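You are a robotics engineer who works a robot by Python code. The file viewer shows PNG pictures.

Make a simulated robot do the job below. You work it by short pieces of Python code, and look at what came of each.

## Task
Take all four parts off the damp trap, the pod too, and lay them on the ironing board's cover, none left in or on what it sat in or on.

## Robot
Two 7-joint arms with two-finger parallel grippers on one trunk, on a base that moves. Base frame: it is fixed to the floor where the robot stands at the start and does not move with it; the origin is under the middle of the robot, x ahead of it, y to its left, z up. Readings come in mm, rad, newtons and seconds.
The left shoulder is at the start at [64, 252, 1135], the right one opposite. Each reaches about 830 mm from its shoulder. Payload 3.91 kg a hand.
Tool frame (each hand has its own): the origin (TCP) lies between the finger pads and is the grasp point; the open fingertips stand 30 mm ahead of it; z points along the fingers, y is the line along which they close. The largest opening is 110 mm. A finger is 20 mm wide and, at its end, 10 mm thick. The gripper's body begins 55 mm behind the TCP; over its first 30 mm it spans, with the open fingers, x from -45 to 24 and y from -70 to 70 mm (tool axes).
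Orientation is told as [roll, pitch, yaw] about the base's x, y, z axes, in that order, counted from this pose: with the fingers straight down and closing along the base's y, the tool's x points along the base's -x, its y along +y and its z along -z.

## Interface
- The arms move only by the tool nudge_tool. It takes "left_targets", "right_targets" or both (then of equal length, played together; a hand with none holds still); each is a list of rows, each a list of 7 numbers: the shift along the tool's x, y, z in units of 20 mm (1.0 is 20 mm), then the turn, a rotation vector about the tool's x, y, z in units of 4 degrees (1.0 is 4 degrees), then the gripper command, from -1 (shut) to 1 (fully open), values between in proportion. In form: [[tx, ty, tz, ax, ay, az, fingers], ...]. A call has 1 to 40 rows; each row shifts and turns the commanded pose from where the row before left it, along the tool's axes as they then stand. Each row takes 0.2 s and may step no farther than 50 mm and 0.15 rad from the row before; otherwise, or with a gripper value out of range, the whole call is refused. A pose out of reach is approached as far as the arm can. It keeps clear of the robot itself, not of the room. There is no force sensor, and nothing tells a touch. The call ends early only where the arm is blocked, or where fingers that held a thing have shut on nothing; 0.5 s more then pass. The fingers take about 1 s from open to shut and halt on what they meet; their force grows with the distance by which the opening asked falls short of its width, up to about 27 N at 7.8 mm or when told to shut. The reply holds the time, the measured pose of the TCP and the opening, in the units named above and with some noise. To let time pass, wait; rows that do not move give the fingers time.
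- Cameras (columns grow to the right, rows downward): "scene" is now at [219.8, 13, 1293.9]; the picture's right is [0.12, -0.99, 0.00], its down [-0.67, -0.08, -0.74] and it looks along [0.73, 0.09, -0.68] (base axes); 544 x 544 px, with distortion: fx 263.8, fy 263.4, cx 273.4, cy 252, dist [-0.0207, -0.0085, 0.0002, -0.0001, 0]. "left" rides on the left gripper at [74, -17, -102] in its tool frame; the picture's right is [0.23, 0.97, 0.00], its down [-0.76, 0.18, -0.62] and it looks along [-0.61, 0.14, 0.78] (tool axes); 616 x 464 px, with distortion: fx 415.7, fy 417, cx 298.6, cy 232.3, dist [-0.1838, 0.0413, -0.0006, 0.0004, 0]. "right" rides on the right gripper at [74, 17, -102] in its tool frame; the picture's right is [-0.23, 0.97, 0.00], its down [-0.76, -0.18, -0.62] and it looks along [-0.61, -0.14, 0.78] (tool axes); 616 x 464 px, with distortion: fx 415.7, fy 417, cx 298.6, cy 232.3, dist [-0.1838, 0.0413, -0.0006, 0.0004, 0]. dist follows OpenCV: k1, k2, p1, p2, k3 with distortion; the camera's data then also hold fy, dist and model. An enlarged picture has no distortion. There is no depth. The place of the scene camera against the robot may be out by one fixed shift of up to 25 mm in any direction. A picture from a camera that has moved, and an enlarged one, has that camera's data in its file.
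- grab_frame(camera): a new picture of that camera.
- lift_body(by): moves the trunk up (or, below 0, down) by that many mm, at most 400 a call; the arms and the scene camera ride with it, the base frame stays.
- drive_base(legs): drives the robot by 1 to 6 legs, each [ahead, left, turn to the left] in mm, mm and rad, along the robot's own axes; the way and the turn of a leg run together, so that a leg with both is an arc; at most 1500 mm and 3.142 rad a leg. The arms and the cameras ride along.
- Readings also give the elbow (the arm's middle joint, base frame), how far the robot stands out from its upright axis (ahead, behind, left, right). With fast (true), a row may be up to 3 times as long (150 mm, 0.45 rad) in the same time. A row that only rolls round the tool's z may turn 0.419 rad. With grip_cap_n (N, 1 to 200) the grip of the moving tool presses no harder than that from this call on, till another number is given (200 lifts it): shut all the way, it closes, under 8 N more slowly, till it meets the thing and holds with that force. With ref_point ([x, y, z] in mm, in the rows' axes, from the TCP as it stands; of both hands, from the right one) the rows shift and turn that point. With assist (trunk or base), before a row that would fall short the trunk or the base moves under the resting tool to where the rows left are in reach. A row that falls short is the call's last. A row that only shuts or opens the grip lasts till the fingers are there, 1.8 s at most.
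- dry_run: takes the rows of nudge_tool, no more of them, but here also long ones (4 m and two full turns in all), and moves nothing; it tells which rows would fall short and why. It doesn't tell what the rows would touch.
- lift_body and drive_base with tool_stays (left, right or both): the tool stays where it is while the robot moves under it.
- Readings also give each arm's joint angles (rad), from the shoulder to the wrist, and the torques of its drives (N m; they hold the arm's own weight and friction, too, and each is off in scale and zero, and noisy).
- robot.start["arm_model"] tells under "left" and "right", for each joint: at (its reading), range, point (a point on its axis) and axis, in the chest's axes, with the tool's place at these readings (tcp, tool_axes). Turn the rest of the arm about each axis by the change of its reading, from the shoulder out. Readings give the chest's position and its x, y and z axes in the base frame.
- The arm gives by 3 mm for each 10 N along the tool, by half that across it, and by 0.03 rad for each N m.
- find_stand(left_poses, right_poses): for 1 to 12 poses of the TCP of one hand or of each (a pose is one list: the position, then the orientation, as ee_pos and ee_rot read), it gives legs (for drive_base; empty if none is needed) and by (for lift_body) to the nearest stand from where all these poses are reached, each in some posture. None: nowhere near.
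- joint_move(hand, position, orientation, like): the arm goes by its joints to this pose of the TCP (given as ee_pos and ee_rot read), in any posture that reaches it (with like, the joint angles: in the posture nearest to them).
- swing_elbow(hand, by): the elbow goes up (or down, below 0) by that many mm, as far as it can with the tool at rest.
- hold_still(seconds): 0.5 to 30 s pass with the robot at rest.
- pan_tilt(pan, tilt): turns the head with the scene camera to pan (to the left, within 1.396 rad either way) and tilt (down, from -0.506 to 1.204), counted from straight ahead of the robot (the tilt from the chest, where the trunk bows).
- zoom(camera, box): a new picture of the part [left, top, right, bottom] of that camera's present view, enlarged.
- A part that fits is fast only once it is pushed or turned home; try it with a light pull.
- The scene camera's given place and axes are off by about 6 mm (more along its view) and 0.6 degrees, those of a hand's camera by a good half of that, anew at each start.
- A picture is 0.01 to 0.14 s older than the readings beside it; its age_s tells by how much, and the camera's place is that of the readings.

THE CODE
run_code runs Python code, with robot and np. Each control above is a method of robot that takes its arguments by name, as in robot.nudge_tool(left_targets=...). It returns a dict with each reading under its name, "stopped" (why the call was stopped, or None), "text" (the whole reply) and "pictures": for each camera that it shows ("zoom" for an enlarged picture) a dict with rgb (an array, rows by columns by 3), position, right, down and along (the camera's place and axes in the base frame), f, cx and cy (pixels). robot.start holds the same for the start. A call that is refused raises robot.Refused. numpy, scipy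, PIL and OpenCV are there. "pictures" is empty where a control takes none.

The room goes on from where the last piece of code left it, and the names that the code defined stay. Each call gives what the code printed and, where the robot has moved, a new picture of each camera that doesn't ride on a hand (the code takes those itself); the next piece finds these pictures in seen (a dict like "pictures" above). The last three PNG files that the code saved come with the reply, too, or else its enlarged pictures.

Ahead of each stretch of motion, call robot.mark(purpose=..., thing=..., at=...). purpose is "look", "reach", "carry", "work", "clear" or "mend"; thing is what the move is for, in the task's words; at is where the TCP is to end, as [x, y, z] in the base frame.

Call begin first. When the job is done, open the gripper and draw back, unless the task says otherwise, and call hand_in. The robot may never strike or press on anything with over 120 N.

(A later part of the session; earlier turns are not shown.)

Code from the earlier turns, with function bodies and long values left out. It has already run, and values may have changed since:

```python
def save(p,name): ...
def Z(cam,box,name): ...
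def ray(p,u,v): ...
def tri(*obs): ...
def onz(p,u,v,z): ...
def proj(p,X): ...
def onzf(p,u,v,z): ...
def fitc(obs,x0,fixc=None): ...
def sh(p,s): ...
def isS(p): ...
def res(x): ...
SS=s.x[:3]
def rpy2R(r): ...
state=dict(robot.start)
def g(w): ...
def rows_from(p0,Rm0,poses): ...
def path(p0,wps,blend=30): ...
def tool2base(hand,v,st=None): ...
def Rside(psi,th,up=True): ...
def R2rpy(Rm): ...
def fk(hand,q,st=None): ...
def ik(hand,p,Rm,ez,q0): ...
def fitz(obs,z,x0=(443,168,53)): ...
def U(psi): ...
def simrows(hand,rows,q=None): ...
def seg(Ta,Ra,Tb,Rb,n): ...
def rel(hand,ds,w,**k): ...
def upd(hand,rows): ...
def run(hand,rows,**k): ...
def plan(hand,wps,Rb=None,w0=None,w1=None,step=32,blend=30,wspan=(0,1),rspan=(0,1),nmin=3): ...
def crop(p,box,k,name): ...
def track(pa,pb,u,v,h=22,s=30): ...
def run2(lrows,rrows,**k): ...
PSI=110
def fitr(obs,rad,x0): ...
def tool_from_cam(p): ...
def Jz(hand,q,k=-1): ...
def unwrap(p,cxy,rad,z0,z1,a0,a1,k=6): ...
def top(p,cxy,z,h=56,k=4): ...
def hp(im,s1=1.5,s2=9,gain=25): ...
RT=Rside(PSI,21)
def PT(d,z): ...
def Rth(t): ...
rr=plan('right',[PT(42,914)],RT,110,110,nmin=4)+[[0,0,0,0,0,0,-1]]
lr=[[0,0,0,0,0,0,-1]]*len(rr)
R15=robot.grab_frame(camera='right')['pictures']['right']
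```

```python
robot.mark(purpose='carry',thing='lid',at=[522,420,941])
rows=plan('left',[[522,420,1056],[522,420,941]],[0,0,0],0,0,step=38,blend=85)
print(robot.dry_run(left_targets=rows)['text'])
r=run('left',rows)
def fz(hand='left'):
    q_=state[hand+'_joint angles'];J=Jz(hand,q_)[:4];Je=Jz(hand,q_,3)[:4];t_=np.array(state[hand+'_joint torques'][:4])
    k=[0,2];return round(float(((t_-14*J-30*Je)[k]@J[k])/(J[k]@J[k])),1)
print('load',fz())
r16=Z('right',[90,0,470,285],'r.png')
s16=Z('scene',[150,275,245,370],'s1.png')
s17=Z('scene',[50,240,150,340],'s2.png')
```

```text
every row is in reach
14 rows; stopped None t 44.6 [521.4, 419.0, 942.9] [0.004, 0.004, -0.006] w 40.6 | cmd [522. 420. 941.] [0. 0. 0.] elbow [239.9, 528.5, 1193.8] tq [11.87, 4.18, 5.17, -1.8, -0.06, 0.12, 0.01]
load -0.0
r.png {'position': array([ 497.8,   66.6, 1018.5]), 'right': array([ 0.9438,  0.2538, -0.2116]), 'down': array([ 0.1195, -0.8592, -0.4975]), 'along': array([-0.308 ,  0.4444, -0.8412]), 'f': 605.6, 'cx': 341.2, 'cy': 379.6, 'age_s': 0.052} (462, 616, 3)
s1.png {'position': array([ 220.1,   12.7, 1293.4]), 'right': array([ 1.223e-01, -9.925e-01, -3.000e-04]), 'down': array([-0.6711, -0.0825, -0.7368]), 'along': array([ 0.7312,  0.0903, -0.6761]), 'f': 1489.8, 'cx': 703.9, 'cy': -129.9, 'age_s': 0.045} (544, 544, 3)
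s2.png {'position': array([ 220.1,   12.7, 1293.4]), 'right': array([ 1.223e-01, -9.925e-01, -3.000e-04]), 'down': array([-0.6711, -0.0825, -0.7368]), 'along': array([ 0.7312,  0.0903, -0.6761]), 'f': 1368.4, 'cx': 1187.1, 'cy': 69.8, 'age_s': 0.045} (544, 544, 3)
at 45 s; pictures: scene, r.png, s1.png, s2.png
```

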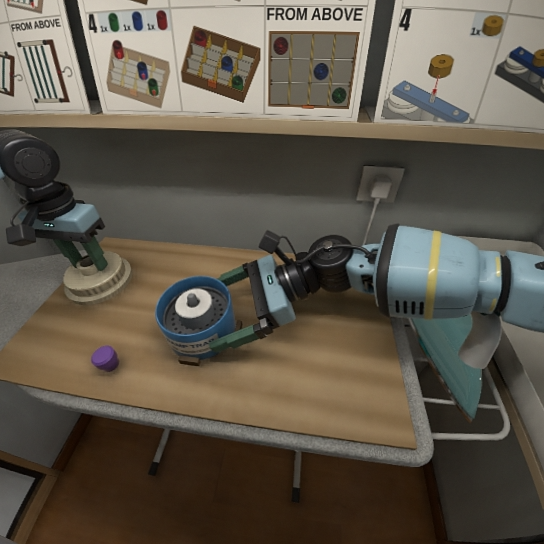

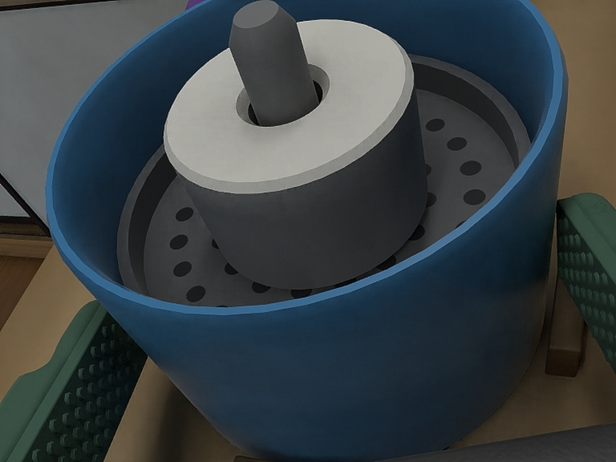

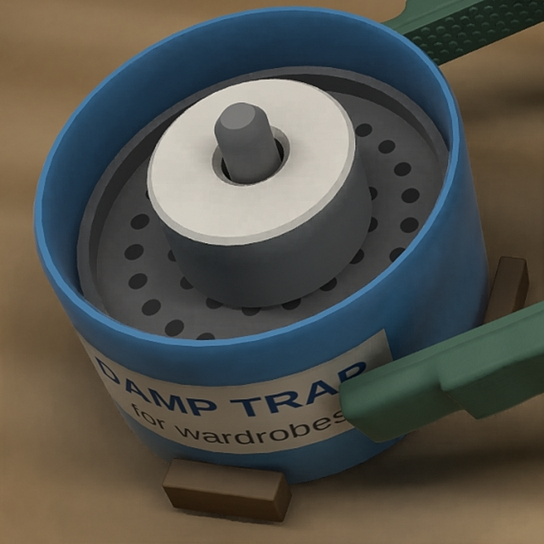

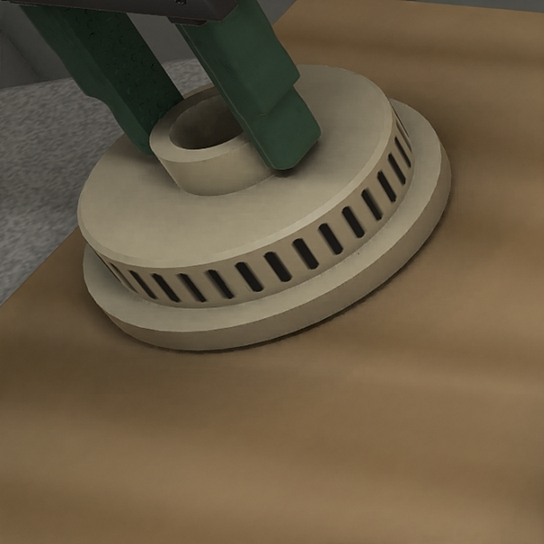

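```python
s16S=sh(s16,SS)
print('tub top outer',fitc([(r16,[(46,205),(70,268),(130,303),(230,315),(340,294),(450,238),(530,165),(567,80)]),(s16S,[(34,225),(60,292),(120,334),(220,346),(330,317),(420,240),(459,140),(430,60),(370,18),(290,6),(170,38),(80,115)])],[443,168,941,58]))
print('tablet top',fitc([(r16,[(164,140),(185,180),(240,194),(310,182),(375,140),(414,75)]),(s16S,[(147,185),(170,228),(225,246),(290,232),(340,195),(358,145)])],[443,168,941,28]))
print('tablet foot',fitc([(r16,[(230,268),(290,290),(350,280),(400,247),(427,200)]),(s16S,[(185,278),(250,306),(310,293),(355,255),(370,215)])],[443,168,912,28]))
print('spindle top',tri((r16,254,15),(s16S,238,116)))
print('grid rim top',fitc([(r16,[(118,245),(135,188),(165,147),(420,57),(480,73),(520,115)]),(s16S,[(78,245),(100,180),(150,118),(230,74),(310,66),(390,90),(440,140)])],[443,168,918,53]))
print('hole',fitc([(r16,[(236,108),(280,127),(329,85),(310,64)]),(s16S,[(211,162),(245,186),(290,150),(275,127)])],[443,168,941,10]))
for p_,(a_,b_) in ((r16,((236,68),(303,48))),(s16S,((219,150),(274,140)))):
    o,d1=ray(p_,*a_);o,d2=ray(p_,*b_);print('spindle dia',np.arccos(d1@d2)*np.linalg.norm(np.array([443,168,952])-o))
```

```text
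tub top outer (array([439.5, 168.6, 943.1,  55.4]), np.float64(1.52))
tablet top (array([439.6, 168.1, 944.1,  27.4]), np.float64(1.44))
tablet foot (array([439.4, 168.3, 915.6,  28. ]), np.float64(1.08))
spindle top (array([440.6, 168.1, 961.6]), [0.8, 0.8])
grid rim top (array([441.7, 169.2, 920.8,  50.6]), np.float64(0.69))
hole (array([440.5, 168.5, 945.4,  10.5]), np.float64(0.79))
spindle dia 13.47559377625339
spindle dia 14.361699192193376
at 45 s; pictures: none, as the robot has not moved
```

```python
r=run('left',rel('left',[[0,0,-1.2]],0));print('load',fz())
robot.mark(purpose='clear',thing='lid',at=[522,420,990])
r=run('left',[[0,0,0,0,0,0,g(73)]])
robot.mark(purpose='reach',thing='tablet',at=[444,170,952])
rows=plan('left',[[522,420,1012],[444,170,1008]],[0,0,np.radians(15)],73,73,step=40,blend=50,rspan=(0.2,1))
r=run('left',rows)
l18=Z('left',[130,0,470,255],'l.png')
s18=Z('scene',[130,245,270,385],'s1.png')
```

```text
1 rows; stopped None t 45.1 [522.7, 419.8, 941.2] [0.003, 0.004, -0.006] w 40.6 | cmd [522.  420.  939.8] [0. 0. 0.] elbow [239.8, 528.4, 1192.7] tq [11.66, 4.68, 5.13, -2.06, -0.1, 0.09, 0.01]
load -0.3
1 rows; stopped None t 46.3 [522.7, 419.5, 941.4] [0.004, 0.004, -0.006] w 72.6 | cmd [522.  420.  939.8] [0. 0. 0.] elbow [242.2, 529.7, 1192.3] tq [11.71, 4.63, 5.0, -2.11, -0.04, 0.05, 0.0]
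12 rows; stopped None t 49.2 [443.6, 169.0, 1009.8] [0.002, 0.003, 0.254] w 72.6 | cmd [ 444.  170. 1008.] [0.    0.    0.262] elbow [307.4, 435.8, 1264.5] tq [11.52, 1.64, 4.85, -3.55, -0.04, 0.16, -0.08]
l.png {'position': array([ 377.7,  131.8, 1111.3]), 'right': array([-0.4655,  0.885 ,  0.0019]), 'down': array([0.6945, 0.3639, 0.6208]), 'along': array([ 0.5488,  0.2903, -0.784 ]), 'f': 684.2, 'cx': 305.5, 'cy': 421.3, 'age_s': 0.041} (462, 616, 3)
s1.png {'position': array([ 219.7,   12.6, 1294.3]), 'right': array([ 1.223e-01, -9.925e-01, -3.000e-04]), 'down': array([-0.6711, -0.0825, -0.7368]), 'along': array([ 0.7312,  0.0904, -0.6761]), 'f': 1009.2, 'cx': 556.5, 'cy': 27.1, 'age_s': 0.054} (544, 544, 3)
at 49 s; pictures: scene, l.png, s1.png
```

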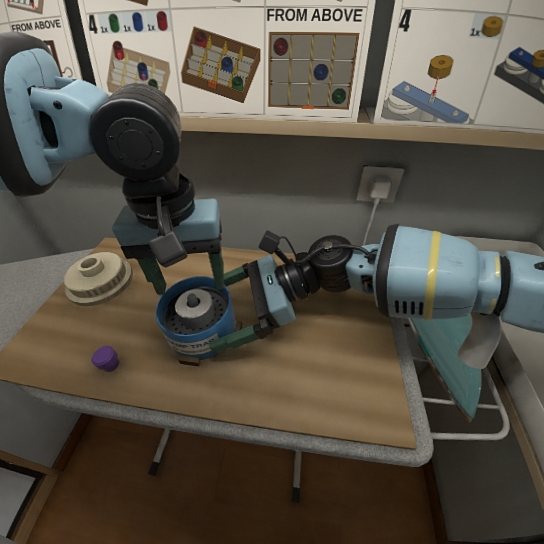

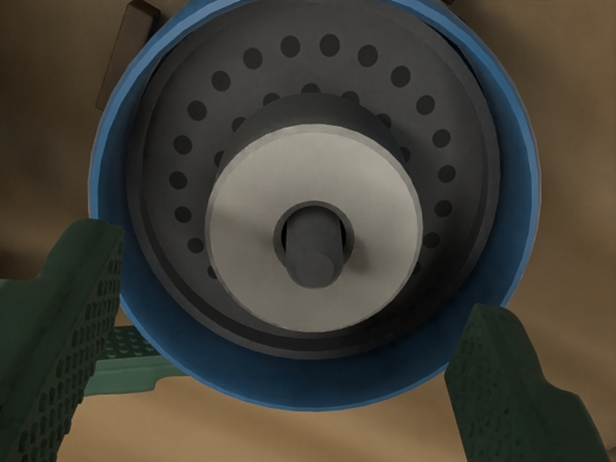

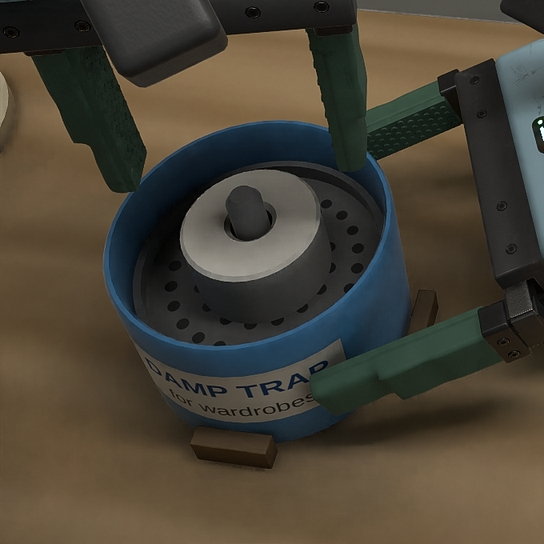

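```python
print('tablet',fitc([(l18,[(205,228),(314,124),(423,228),(314,333),(238,156),(390,156)]),(s16S,[(147,185),(170,228),(225,246),(290,232),(340,195),(358,145)])],[443,168,941,28]))
print('tub',fitc([(l18,[(88,195),(541,195),(314,411),(160,352),(505,305),(185,8)]),(s16S,[(34,225),(60,292),(120,334),(220,346),(330,317),(420,240),(459,140),(430,60),(370,18),(290,6),(170,38),(80,115)])],[443,168,941,58]))
print('foot',fitc([(l18,[(314,93),(250,117),(380,117)]),(s16S,[(185,278),(250,306),(310,293),(355,255),(370,215)])],[0,0,912,28],[442.5,168.5]))
print('spindle',tri((l18,314,270),(s16S,238,116)),tri((l18,314,270),(r16,254,15)))
print('grid rim',fitc([(l18,[(127,180),(500,180),(314,359),(200,322),(430,322)]),(s16S,[(78,245),(100,180),(150,118),(230,74),(310,66),(390,90),(440,140)])],[443,168,918,53]))
```

```text
tablet (array([442.5, 168.7, 939.8,  28.6]), np.float64(0.15))
tub (array([439.3, 167. , 943.4,  56.5]), np.float64(0.63))
foot (array([911.4,  28.9]), np.float64(0.39))
spindle (array([441.9, 168.5, 959. ]), [0.2, 0.2]) (array([441. , 167.8, 962.3]), [0.4, 0.4])
grid rim (array([441.5, 168.9, 918.4,  52.3]), np.float64(0.72))
at 49 s; pictures: none, as the robot has not moved
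```

```python
robot.mark(purpose='reach',thing='tablet',at=[443.5,170,950])
rows=plan('left',[[443.5,170,950]],None,73,70,step=24)+[[0,0,0,0,0,0,-1]]
r=run('left',rows,grip_cap_n=18)
if r['stopped'] is None and 52<r['left_grip_width']<60:
    robot.mark(purpose='carry',thing='tablet',at=[490,297,904.5])
    r=run('left',plan('left',[[443.5,170,958]],None,0,0,nmin=2));print('load',fz())
r19=Z('right',[90,0,470,285],'r.png')
s19=Z('scene',[150,275,245,370],'s1.png')
l19=Z('left',[100,0,500,300],'l.png')
```

```text
5 rows; stopped None t 51.2 [443.6, 168.9, 949.4] [0.001, 0.002, 0.26] w 54.9 | cmd [443.5 170.  950. ] [0.    0.    0.262] elbow [321.1, 434.4, 1243.2] tq [11.95, 1.57, 4.64, -2.47, -0.05, 0.17, -0.01]
2 rows; stopped None t 52.0 [444.7, 169.9, 957.6] [0.001, 0.002, 0.26] w 54.9 | cmd [443.5 170.  958. ] [0.    0.    0.262] elbow [321.2, 438.7, 1239.2] tq [12.42, 1.47, 4.8, -2.64, 0.03, 0.02, -0.05]
load -1.2
r.png {'position': array([ 497.7,   66.7, 1018.5]), 'right': array([ 0.9439,  0.2535, -0.2116]), 'down': array([ 0.1193, -0.8592, -0.4976]), 'along': array([-0.3079,  0.4445, -0.8412]), 'f': 605.6, 'cx': 341.2, 'cy': 379.6, 'age_s': 0.039} (462, 616, 3)
s1.png {'position': array([ 220.2,   12.7, 1293.2]), 'right': array([ 1.223e-01, -9.925e-01, -2.000e-04]), 'down': array([-0.6711, -0.0825, -0.7367]), 'along': array([ 0.7312,  0.0903, -0.6762]), 'f': 1489.8, 'cx': 703.9, 'cy': -129.9, 'age_s': 0.032} (544, 544, 3)
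l.png {'position': array([ 378.7,  134.7, 1060.2]), 'right': array([-0.4699,  0.8827,  0.0029]), 'down': array([0.6919, 0.3663, 0.6223]), 'along': array([ 0.5482,  0.2944, -0.7828]), 'f': 573.3, 'cx': 305.9, 'cy': 360.0, 'age_s': 0.053} (462, 616, 3)
at 52 s; pictures: scene, r.png, s1.png, l.png
```

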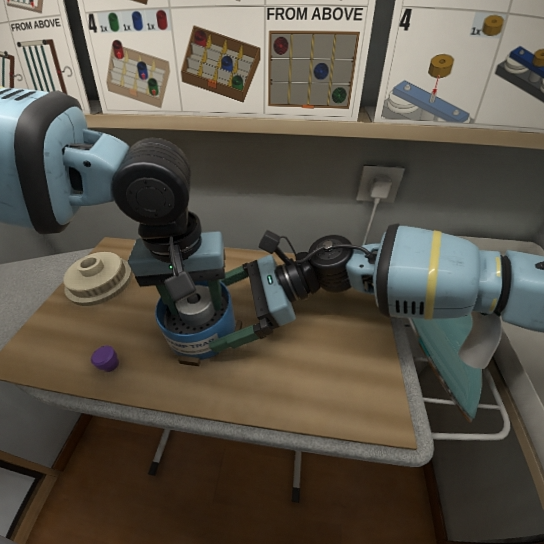

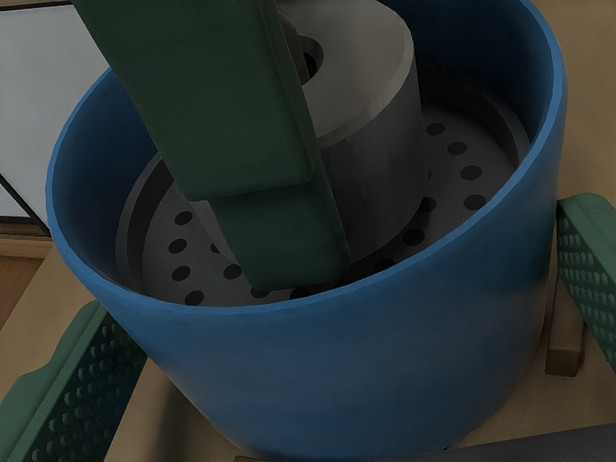

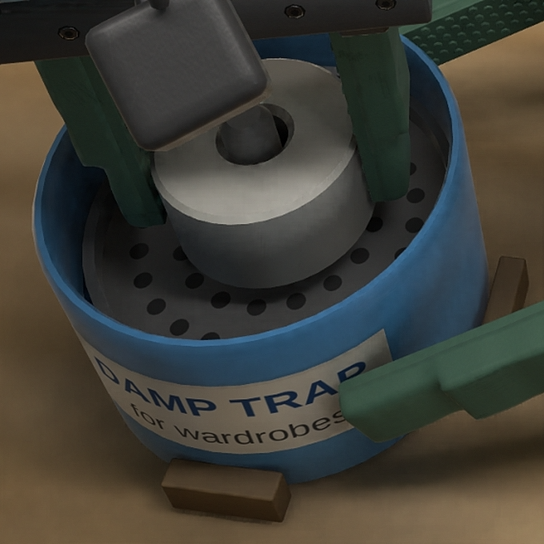

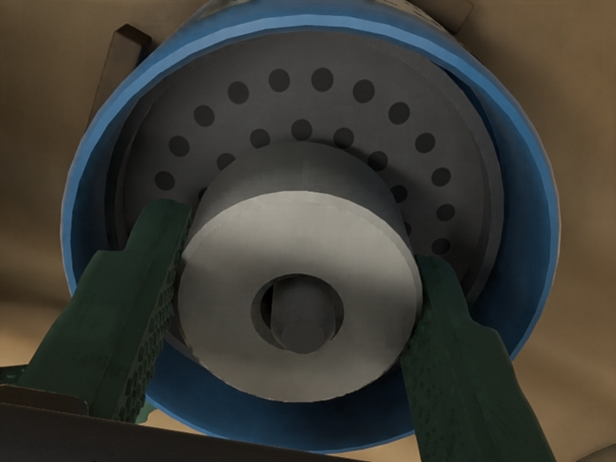

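```python
robot.mark(purpose='carry',thing='tablet',at=[495,298,904.5])
rows=plan('left',[[443.5,170,1030],[495,298,1022],[495,298,904.5]],None,0,0,step=30,blend=[25,55])
r=run('left',rows);print('load',fz())
s20=Z('scene',[90,255,250,385],'s1.png')
l20=Z('left',[100,0,500,300],'l.png')
r20=Z('right',[90,0,470,285],'r.png')
```

```text
15 rows; stopped None t 55.3 [496.0, 298.0, 905.9] [0.001, 0.002, 0.258] w 54.9 | cmd [495.  298.  904.5] [0.    0.    0.262] elbow [283.8, 494.7, 1200.7] tq [11.27, 2.87, 4.6, -1.63, 0.04, 0.18, -0.04]
load -2.7
s1.png {'position': array([ 219.8,   12.7, 1293.7]), 'right': array([ 1.224e-01, -9.925e-01, -3.000e-04]), 'down': array([-0.671 , -0.0826, -0.7368]), 'along': array([ 0.7313,  0.0904, -0.6761]), 'f': 876.3, 'cx': 621.6, 'cy': 41.1, 'age_s': 0.026} (544, 544, 3)
l.png {'position': array([ 429.4,  261. , 1007.3]), 'right': array([-0.4692,  0.8831,  0.0015]), 'down': array([0.6918, 0.3665, 0.6222]), 'along': array([ 0.5488,  0.293 , -0.7829]), 'f': 573.3, 'cx': 305.9, 'cy': 360.0, 'age_s': 0.047} (462, 616, 3)
r.png {'position': array([ 497.7,   66.7, 1018.5]), 'right': array([ 0.9439,  0.2533, -0.2116]), 'down': array([ 0.119 , -0.8592, -0.4976]), 'along': array([-0.3078,  0.4445, -0.8412]), 'f': 605.6, 'cx': 341.2, 'cy': 379.6, 'age_s': 0.034} (462, 616, 3)
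at 55 s; pictures: scene, s1.png, l.png, r.png
```

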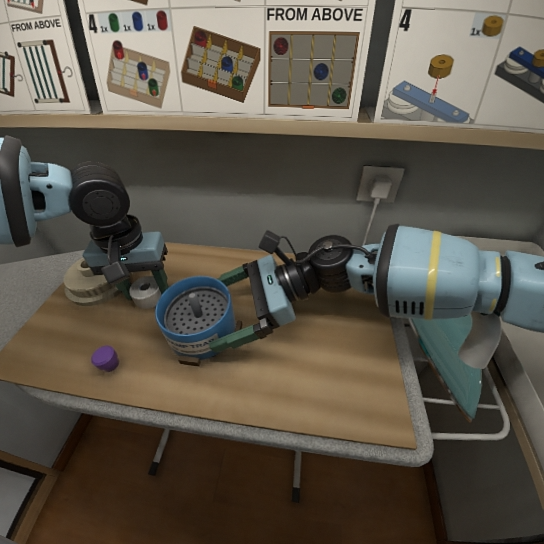

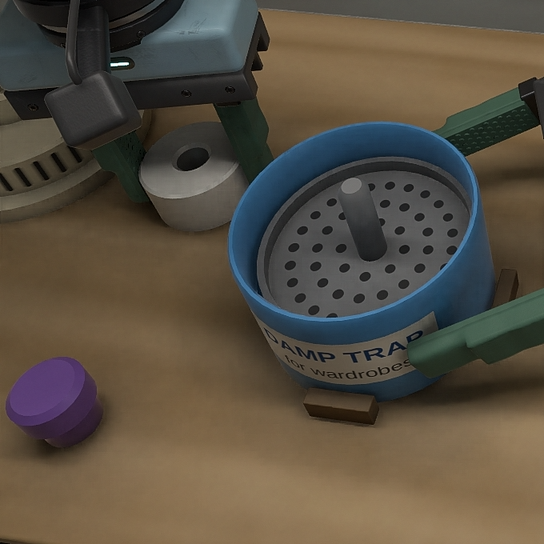

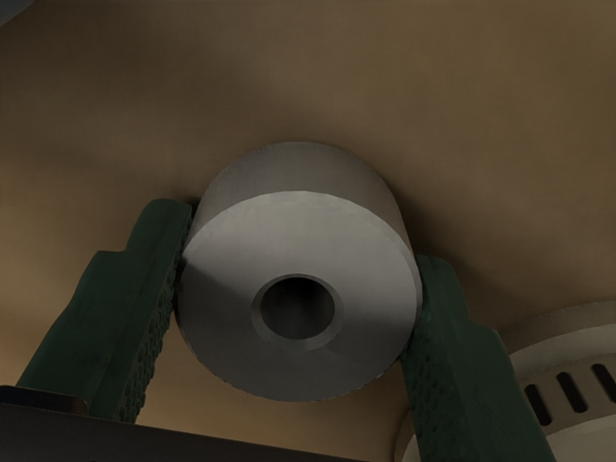

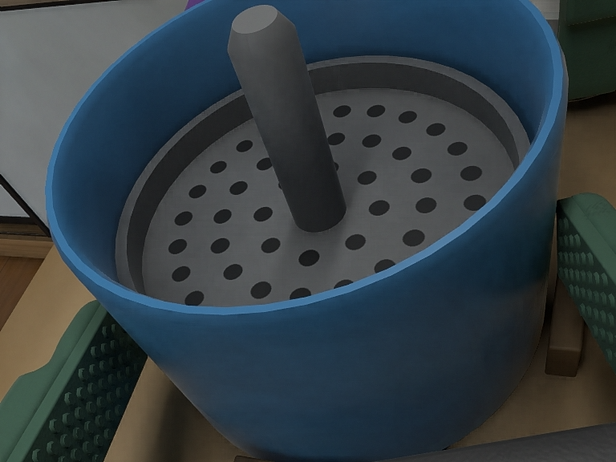

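```python
robot.mark(purpose='clear',thing='tablet',at=[495,298,950])
r=run('left',[[0,0,0,0,0,0,g(72)]])
robot.mark(purpose='reach',thing='grid (by its spindle)',at=[443,168.7,961])
rows=plan('left',[[495,298,1016],[443,168.7,1016],[443,168.7,961]],None,72,46,step=34,blend=[60,32],wspan=(0.3,0.8))+[[0,0,0,0,0,0,-1]]
r=run('left',rows,grip_cap_n=200)
if r['stopped'] is None and 9<r['left_grip_width']<17:
    robot.mark(purpose='carry',thing='grid',at=[385,410,920])
    r=run('left',plan('left',[[443,168.7,969]],None,0,0,nmin=2));print('load',fz())
s21=Z('scene',[90,255,250,385],'s1.png')
l21=Z('left',[100,0,500,300],'l.png')
r21=Z('right',[90,0,470,285],'r.png')
```

```text
1 rows; stopped None t 55.9 [496.3, 296.7, 904.9] [0.001, 0.002, 0.258] w 71.8 | cmd [495.  298.  904.5] [0.    0.    0.262] elbow [285.9, 496.1, 1199.2] tq [12.11, 2.86, 4.8, -1.45, -0.1, 0.1, 0.03]
13 rows; stopped None t 59.3 [443.6, 170.2, 961.5] [0.003, 0.0, 0.26] w 12.6 | cmd [443.  168.7 961. ] [0.    0.    0.262] elbow [315.5, 434.4, 1244.3] tq [11.89, 2.27, 5.38, -2.01, 0.08, 0.84, 0.01]
2 rows; stopped None t 60.0 [443.1, 170.6, 967.8] [0.008, -0.002, 0.258] w 12.6 | cmd [443.  168.7 969. ] [0.    0.    0.262] elbow [320.3, 434.5, 1247.3] tq [12.2, 1.68, 5.77, -2.67, 0.21, 0.76, -0.03]
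load -0.1
s1.png {'position': array([ 219.8,   13. , 1293.7]), 'right': array([ 0.1223, -0.9925,  0.    ]), 'down': array([-0.671 , -0.0827, -0.7369]), 'along': array([ 0.7313,  0.0901, -0.6761]), 'f': 876.3, 'cx': 621.6, 'cy': 41.1, 'age_s': 0.051} (544, 544, 3)
l.png {'position': array([ 376.2,  133.1, 1068.5]), 'right': array([-0.4707,  0.8823,  0.0074]), 'down': array([0.69  , 0.3629, 0.6263]), 'along': array([ 0.5499,  0.2999, -0.7795]), 'f': 573.3, 'cx': 305.9, 'cy': 360.0, 'age_s': 0.038} (462, 616, 3)
r.png {'position': array([ 497.6,   66.5, 1018.5]), 'right': array([ 0.944 ,  0.253 , -0.2115]), 'down': array([ 0.1189, -0.8594, -0.4973]), 'along': array([-0.3076,  0.4443, -0.8414]), 'f': 605.6, 'cx': 341.2, 'cy': 379.6, 'age_s': 0.025} (462, 616, 3)
at 60 s; pictures: scene, s1.png, l.png, r.png
```

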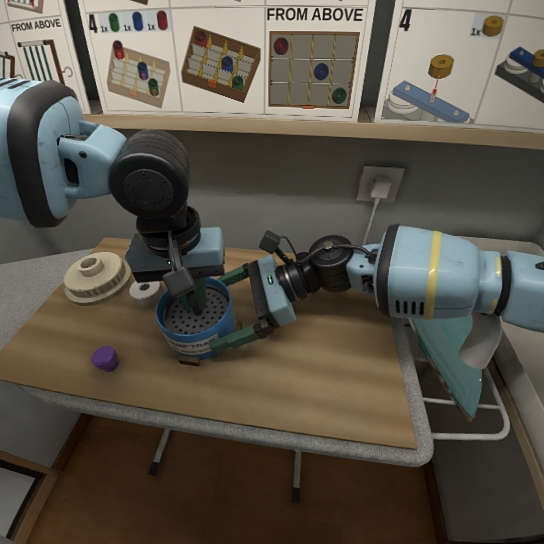

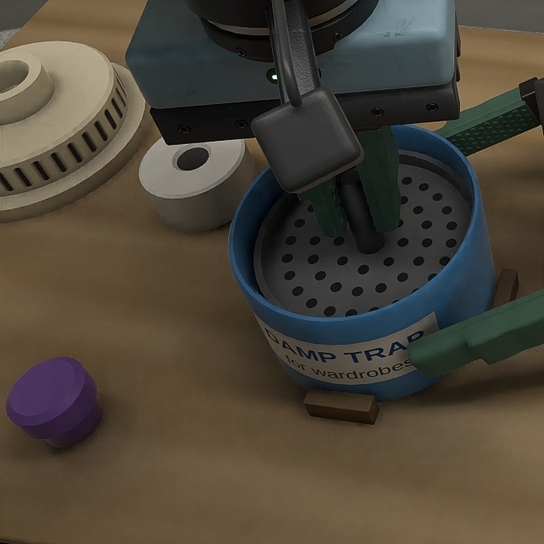

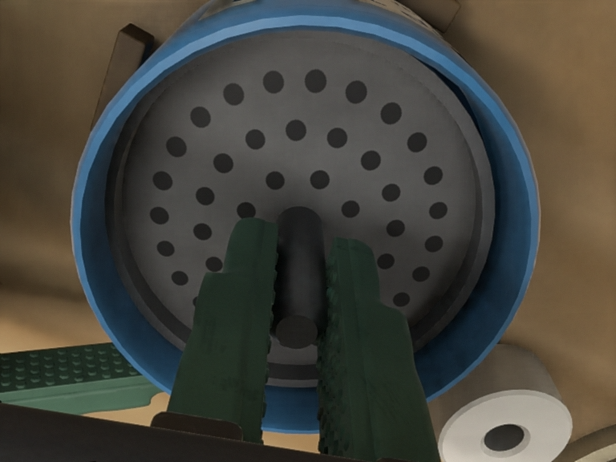

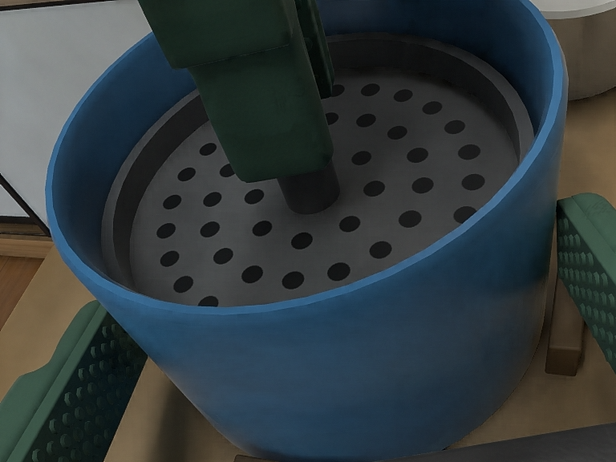

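```python
r=run('left',plan('left',[[442.6,171,974],[442.6,171,1048]],None,0,0,step=24,blend=2));print('load',fz())
s22=Z('scene',[125,245,265,385],'s1.png')
r22=Z('right',[0,0,540,300],'r.png')
l22=Z('left',[100,0,500,300],'l.png')
```

```text
5 rows; stopped None t 61.5 [443.2, 169.5, 1046.7] [-0.001, 0.001, 0.259] w 12.6 | cmd [ 442.6  171.  1048. ] [0.    0.    0.262] elbow [295.9, 440.3, 1279.3] tq [11.95, 1.23, 4.64, -4.36, 0.03, 0.05, -0.06]
load -1.0
s1.png {'position': array([ 219.9,   12.6, 1294. ]), 'right': array([ 1.223e-01, -9.925e-01, -3.000e-04]), 'down': array([-0.6711, -0.0824, -0.7368]), 'along': array([ 0.7312,  0.0904, -0.6761]), 'f': 1008.5, 'cx': 575.8, 'cy': 27.1, 'age_s': 0.032} (544, 544, 3)
r.png {'position': array([ 497.7,   66.7, 1018.5]), 'right': array([ 0.9436,  0.2545, -0.2115]), 'down': array([ 0.1203, -0.8592, -0.4974]), 'along': array([-0.3083,  0.4439, -0.8413]), 'f': 406.3, 'cx': 346.7, 'cy': 281.4, 'age_s': 0.039} (462, 616, 3)
l.png {'position': array([ 376.6,  134. , 1149.7]), 'right': array([-4.672e-01,  8.842e-01, -1.000e-04]), 'down': array([0.6908, 0.3652, 0.624 ]), 'along': array([ 0.5517,  0.2915, -0.7815]), 'f': 573.3, 'cx': 305.9, 'cy': 360.0, 'age_s': 0.052} (462, 616, 3)
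at 61 s; pictures: scene, s1.png, r.png, l.png
```

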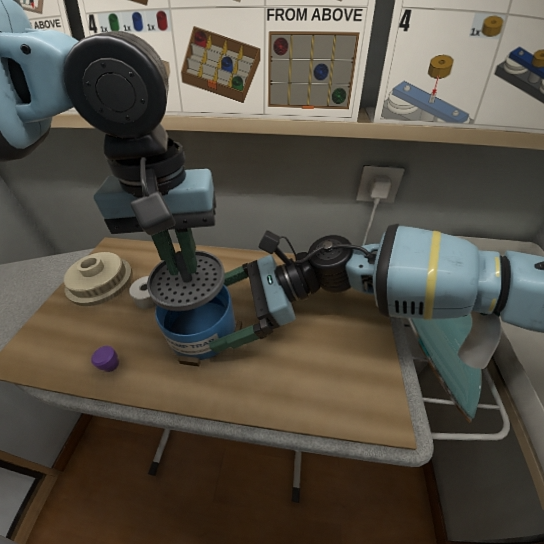

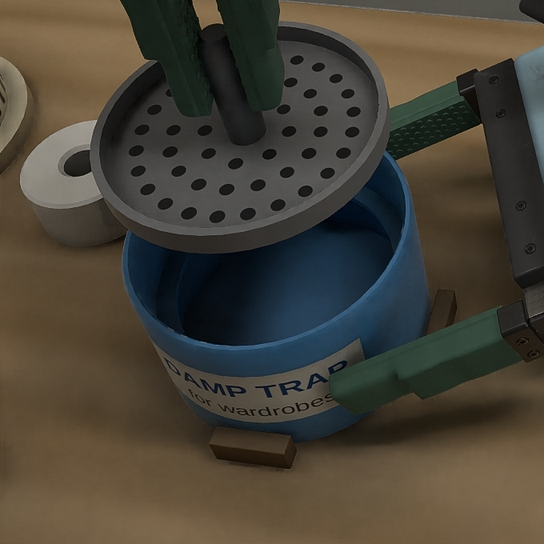

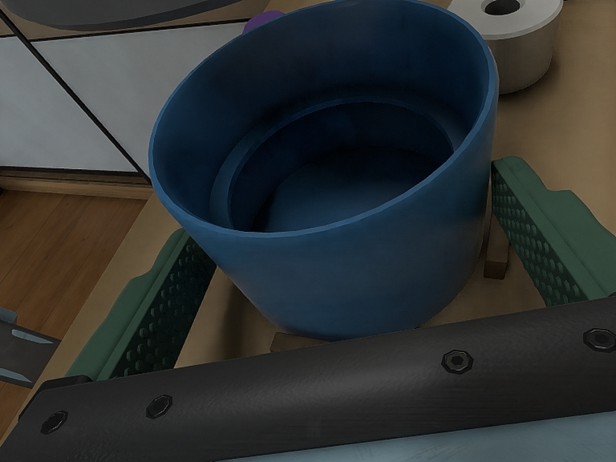

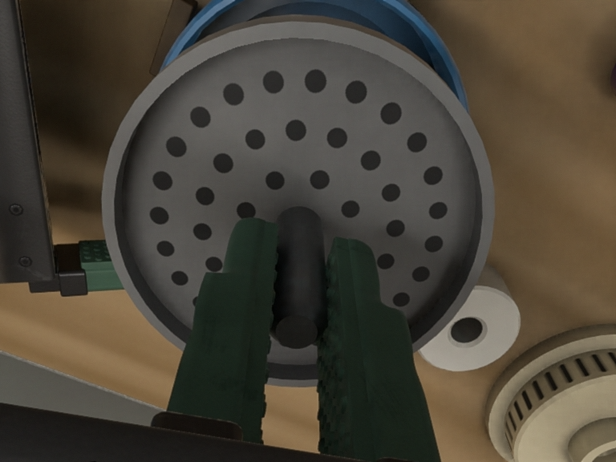

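```python
robot.mark(purpose='carry',thing='grid',at=[385,408,918.5])
rows=plan('left',[[385,408,1030],[385,408,918.5]],None,0,0,step=38,blend=85)
print(robot.dry_run(left_targets=rows)['text'])
r=run('left',rows);print('load',fz())
s23=Z('scene',[0,270,140,410],'s1.png')
l23=Z('left',[40,0,600,420],'l.png')
s24=Z('scene',[150,270,245,365],'s2.png')
```

```text
every row is in reach
13 rows; stopped None t 64.3 [385.3, 407.6, 920.9] [0.001, 0.001, 0.259] w 12.6 | cmd [385.  408.  918.5] [0.    0.    0.262] elbow [131.0, 578.6, 1158.6] tq [6.43, 6.85, 3.97, -0.45, -0.02, 0.11, -0.09]
load -2.0
s1.png {'position': array([ 219.3,   12.4, 1294.6]), 'right': array([ 1.224e-01, -9.925e-01, -4.000e-04]), 'down': array([-0.6709, -0.0824, -0.737 ]), 'along': array([ 0.7314,  0.0905, -0.6759]), 'f': 926.3, 'cx': 1015.0, 'cy': -53.5, 'age_s': 0.027} (544, 544, 3)
l.png {'position': array([ 318.5,  372.4, 1022.5]), 'right': array([-0.4685,  0.8834, -0.0016]), 'down': array([0.6888, 0.3665, 0.6255]), 'along': array([ 0.5531,  0.2919, -0.7803]), 'f': 389.8, 'cx': 280.6, 'cy': 257.3, 'age_s': 0.047} (462, 616, 3)
s2.png {'position': array([ 219.3,   12.4, 1294.6]), 'right': array([ 1.224e-01, -9.925e-01, -4.000e-04]), 'down': array([-0.6709, -0.0824, -0.737 ]), 'along': array([ 0.7314,  0.0905, -0.6759]), 'f': 1491.4, 'cx': 704.3, 'cy': -101.9, 'age_s': 0.027} (544, 544, 3)
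at 64 s; pictures: scene, s1.png, l.png, s2.png
```

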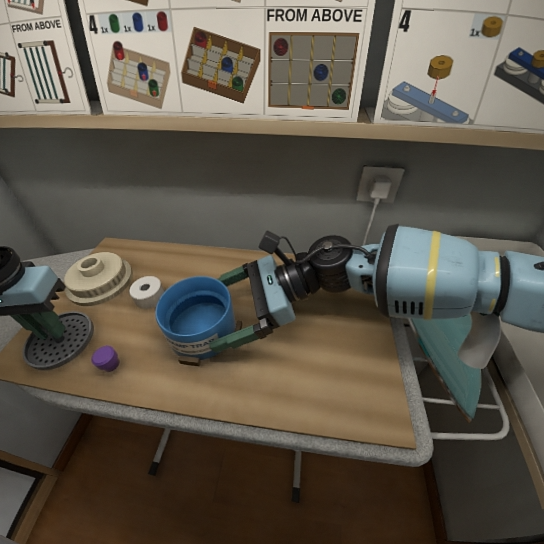

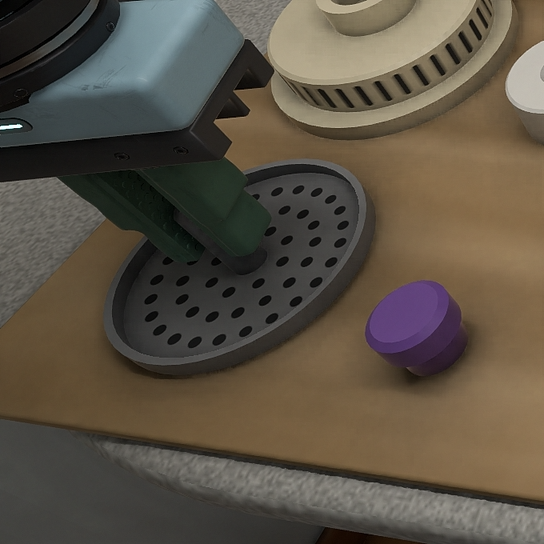

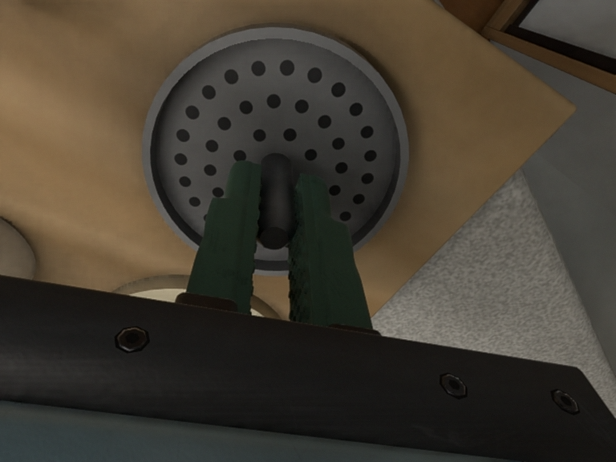

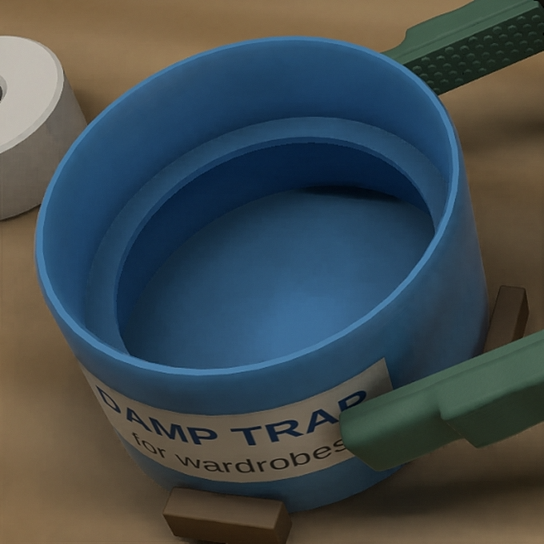

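```python
robot.mark(purpose='clear',thing='grid and damp trap',at=[385,408,1040])
r=run2([[0,0,0,0,0,0,g(60)]]*3,rel('right',[[0,0,1.5],[0,0,1.5],[0,0,0]],110))
rr=plan('right',[PT(82,916),PT(115,1030)],Rside(PSI,30),110,110,step=28,blend=22,rspan=(0.3,1))
Q=simrows('right',rr);print([fk('right',q_)[0][4].round(0).tolist() for q_ in Q])
lr=plan('left',[[385,408,1040]],None,60,110,step=40,nmin=len(rr),wspan=(0.1,0.9))
assert min(fk('right',q_)[0][4,2] for q_ in Q)>1030
r=run2(lr,rr)
s25=Z('scene',[0,215,260,415],'s1.png')
L25=robot.grab_frame(camera='left')['pictures']['left'];save(L25,'l.png')
s26=Z('scene',[380,220,544,440],'i1.png')
```

```text
3 rows; stopped None t 65.1
  left [385.9, 407.5, 919.7] [0.001, 0.001, 0.259] w 59.5 | cmd [385.  408.  918.5] [0.    0.    0.262] elbow [131.0, 578.6, 1158.6] q [-0.536, 1.714, 0.873, 2.149, 1.56, -1.415, 0.951] tq [7.65, 6.07, 4.83, 0.19, -0.01, 0.08, -0.01]
  right [459.6, 127.8, 912.9] [0.01, 1.205, -1.218] w 109.9 | cmd [458.  128.1 913.5] [-0.     1.204 -1.222] elbow [388.2, -301.0, 1075.1] q [1.873, 0.239, -1.806, 1.414, -0.344, 0.668, -1.592] tq [20.92, -2.72, 9.19, 3.59, 0.55, 0.19, 0.1]
[[449.0, -231.0, 1043.0], [449.0, -242.0, 1044.0], [449.0, -257.0, 1050.0], [451.0, -266.0, 1073.0], [451.0, -270.0, 1101.0], [451.0, -274.0, 1128.0], [450.0, -277.0, 1149.0], [448.0, -279.0, 1164.0], [448.0, -279.0, 1169.0]]
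9 rows; stopped None t 67.3
  left [387.0, 409.1, 1041.4] [-0.003, 0.0, 0.256] w 108.9 | cmd [ 385.  408. 1040.] [0.    0.    0.262] elbow [130.0, 576.9, 1182.3] q [-0.291, 1.738, 1.0, 2.098, 1.794, -1.705, 0.93] tq [7.06, 8.97, 4.73, -1.89, -0.06, 0.11, 0.02]
  right [483.7, 59.8, 1029.5] [0.005, 1.051, -1.216] w 109.9 | cmd [ 483.    59.5 1030. ] [-0.     1.047 -1.222] elbow [378.0, -349.4, 1187.1] q [2.231, 0.386, -1.876, 1.543, -0.325, 0.805, -1.375] tq [21.57, -0.83, 9.6, -0.54, 0.63, 0.02, 0.04]
s1.png {'position': array([ 219.9,   13.1, 1294. ]), 'right': array([ 0.1223, -0.9925,  0.    ]), 'down': array([-0.6711, -0.0827, -0.7367]), 'along': array([ 0.7312,  0.0901, -0.6762]), 'f': 519.7, 'cx': 570.4, 'cy': 139.6, 'age_s': 0.038} (544, 544, 3)
i1.png {'position': array([ 219.9,   13.1, 1294. ]), 'right': array([ 0.1223, -0.9925,  0.    ]), 'down': array([-0.6711, -0.0827, -0.7367]), 'along': array([ 0.7312,  0.0901, -0.6762]), 'f': 612.6, 'cx': -187.9, 'cy': 77.2, 'age_s': 0.038} (544, 544, 3)
at 67 s; pictures: scene, s1.png, l.png, i1.png
```

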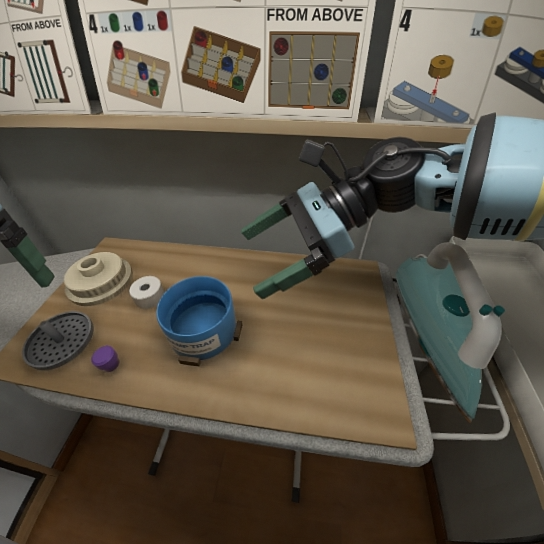

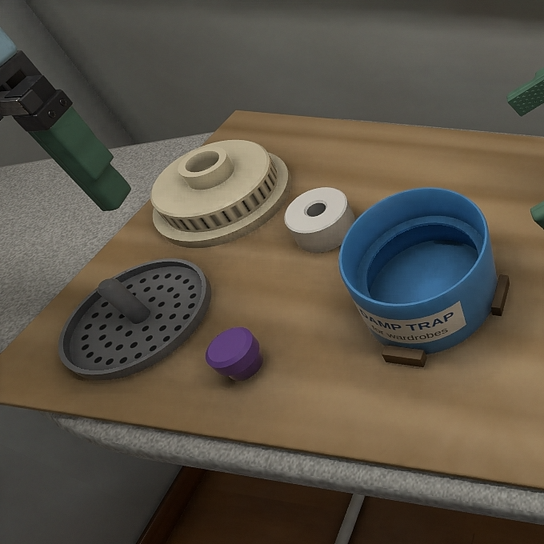

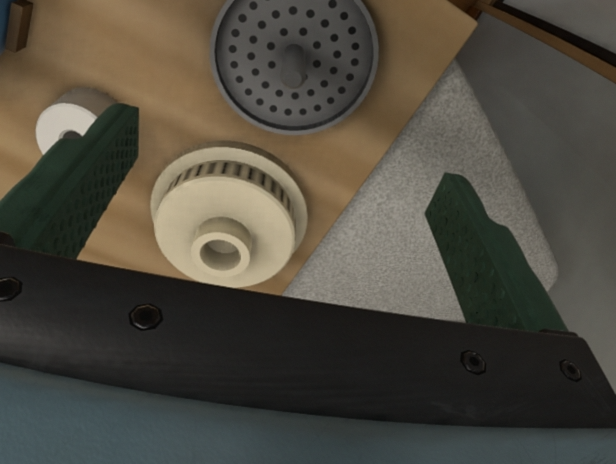

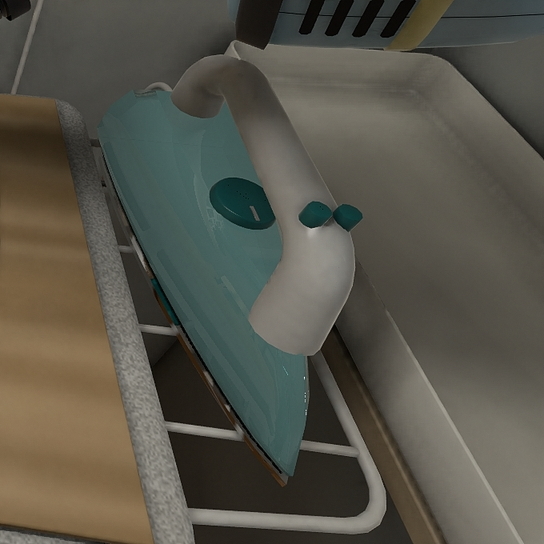

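Request:
hand_in()

```text
Handed in.
```

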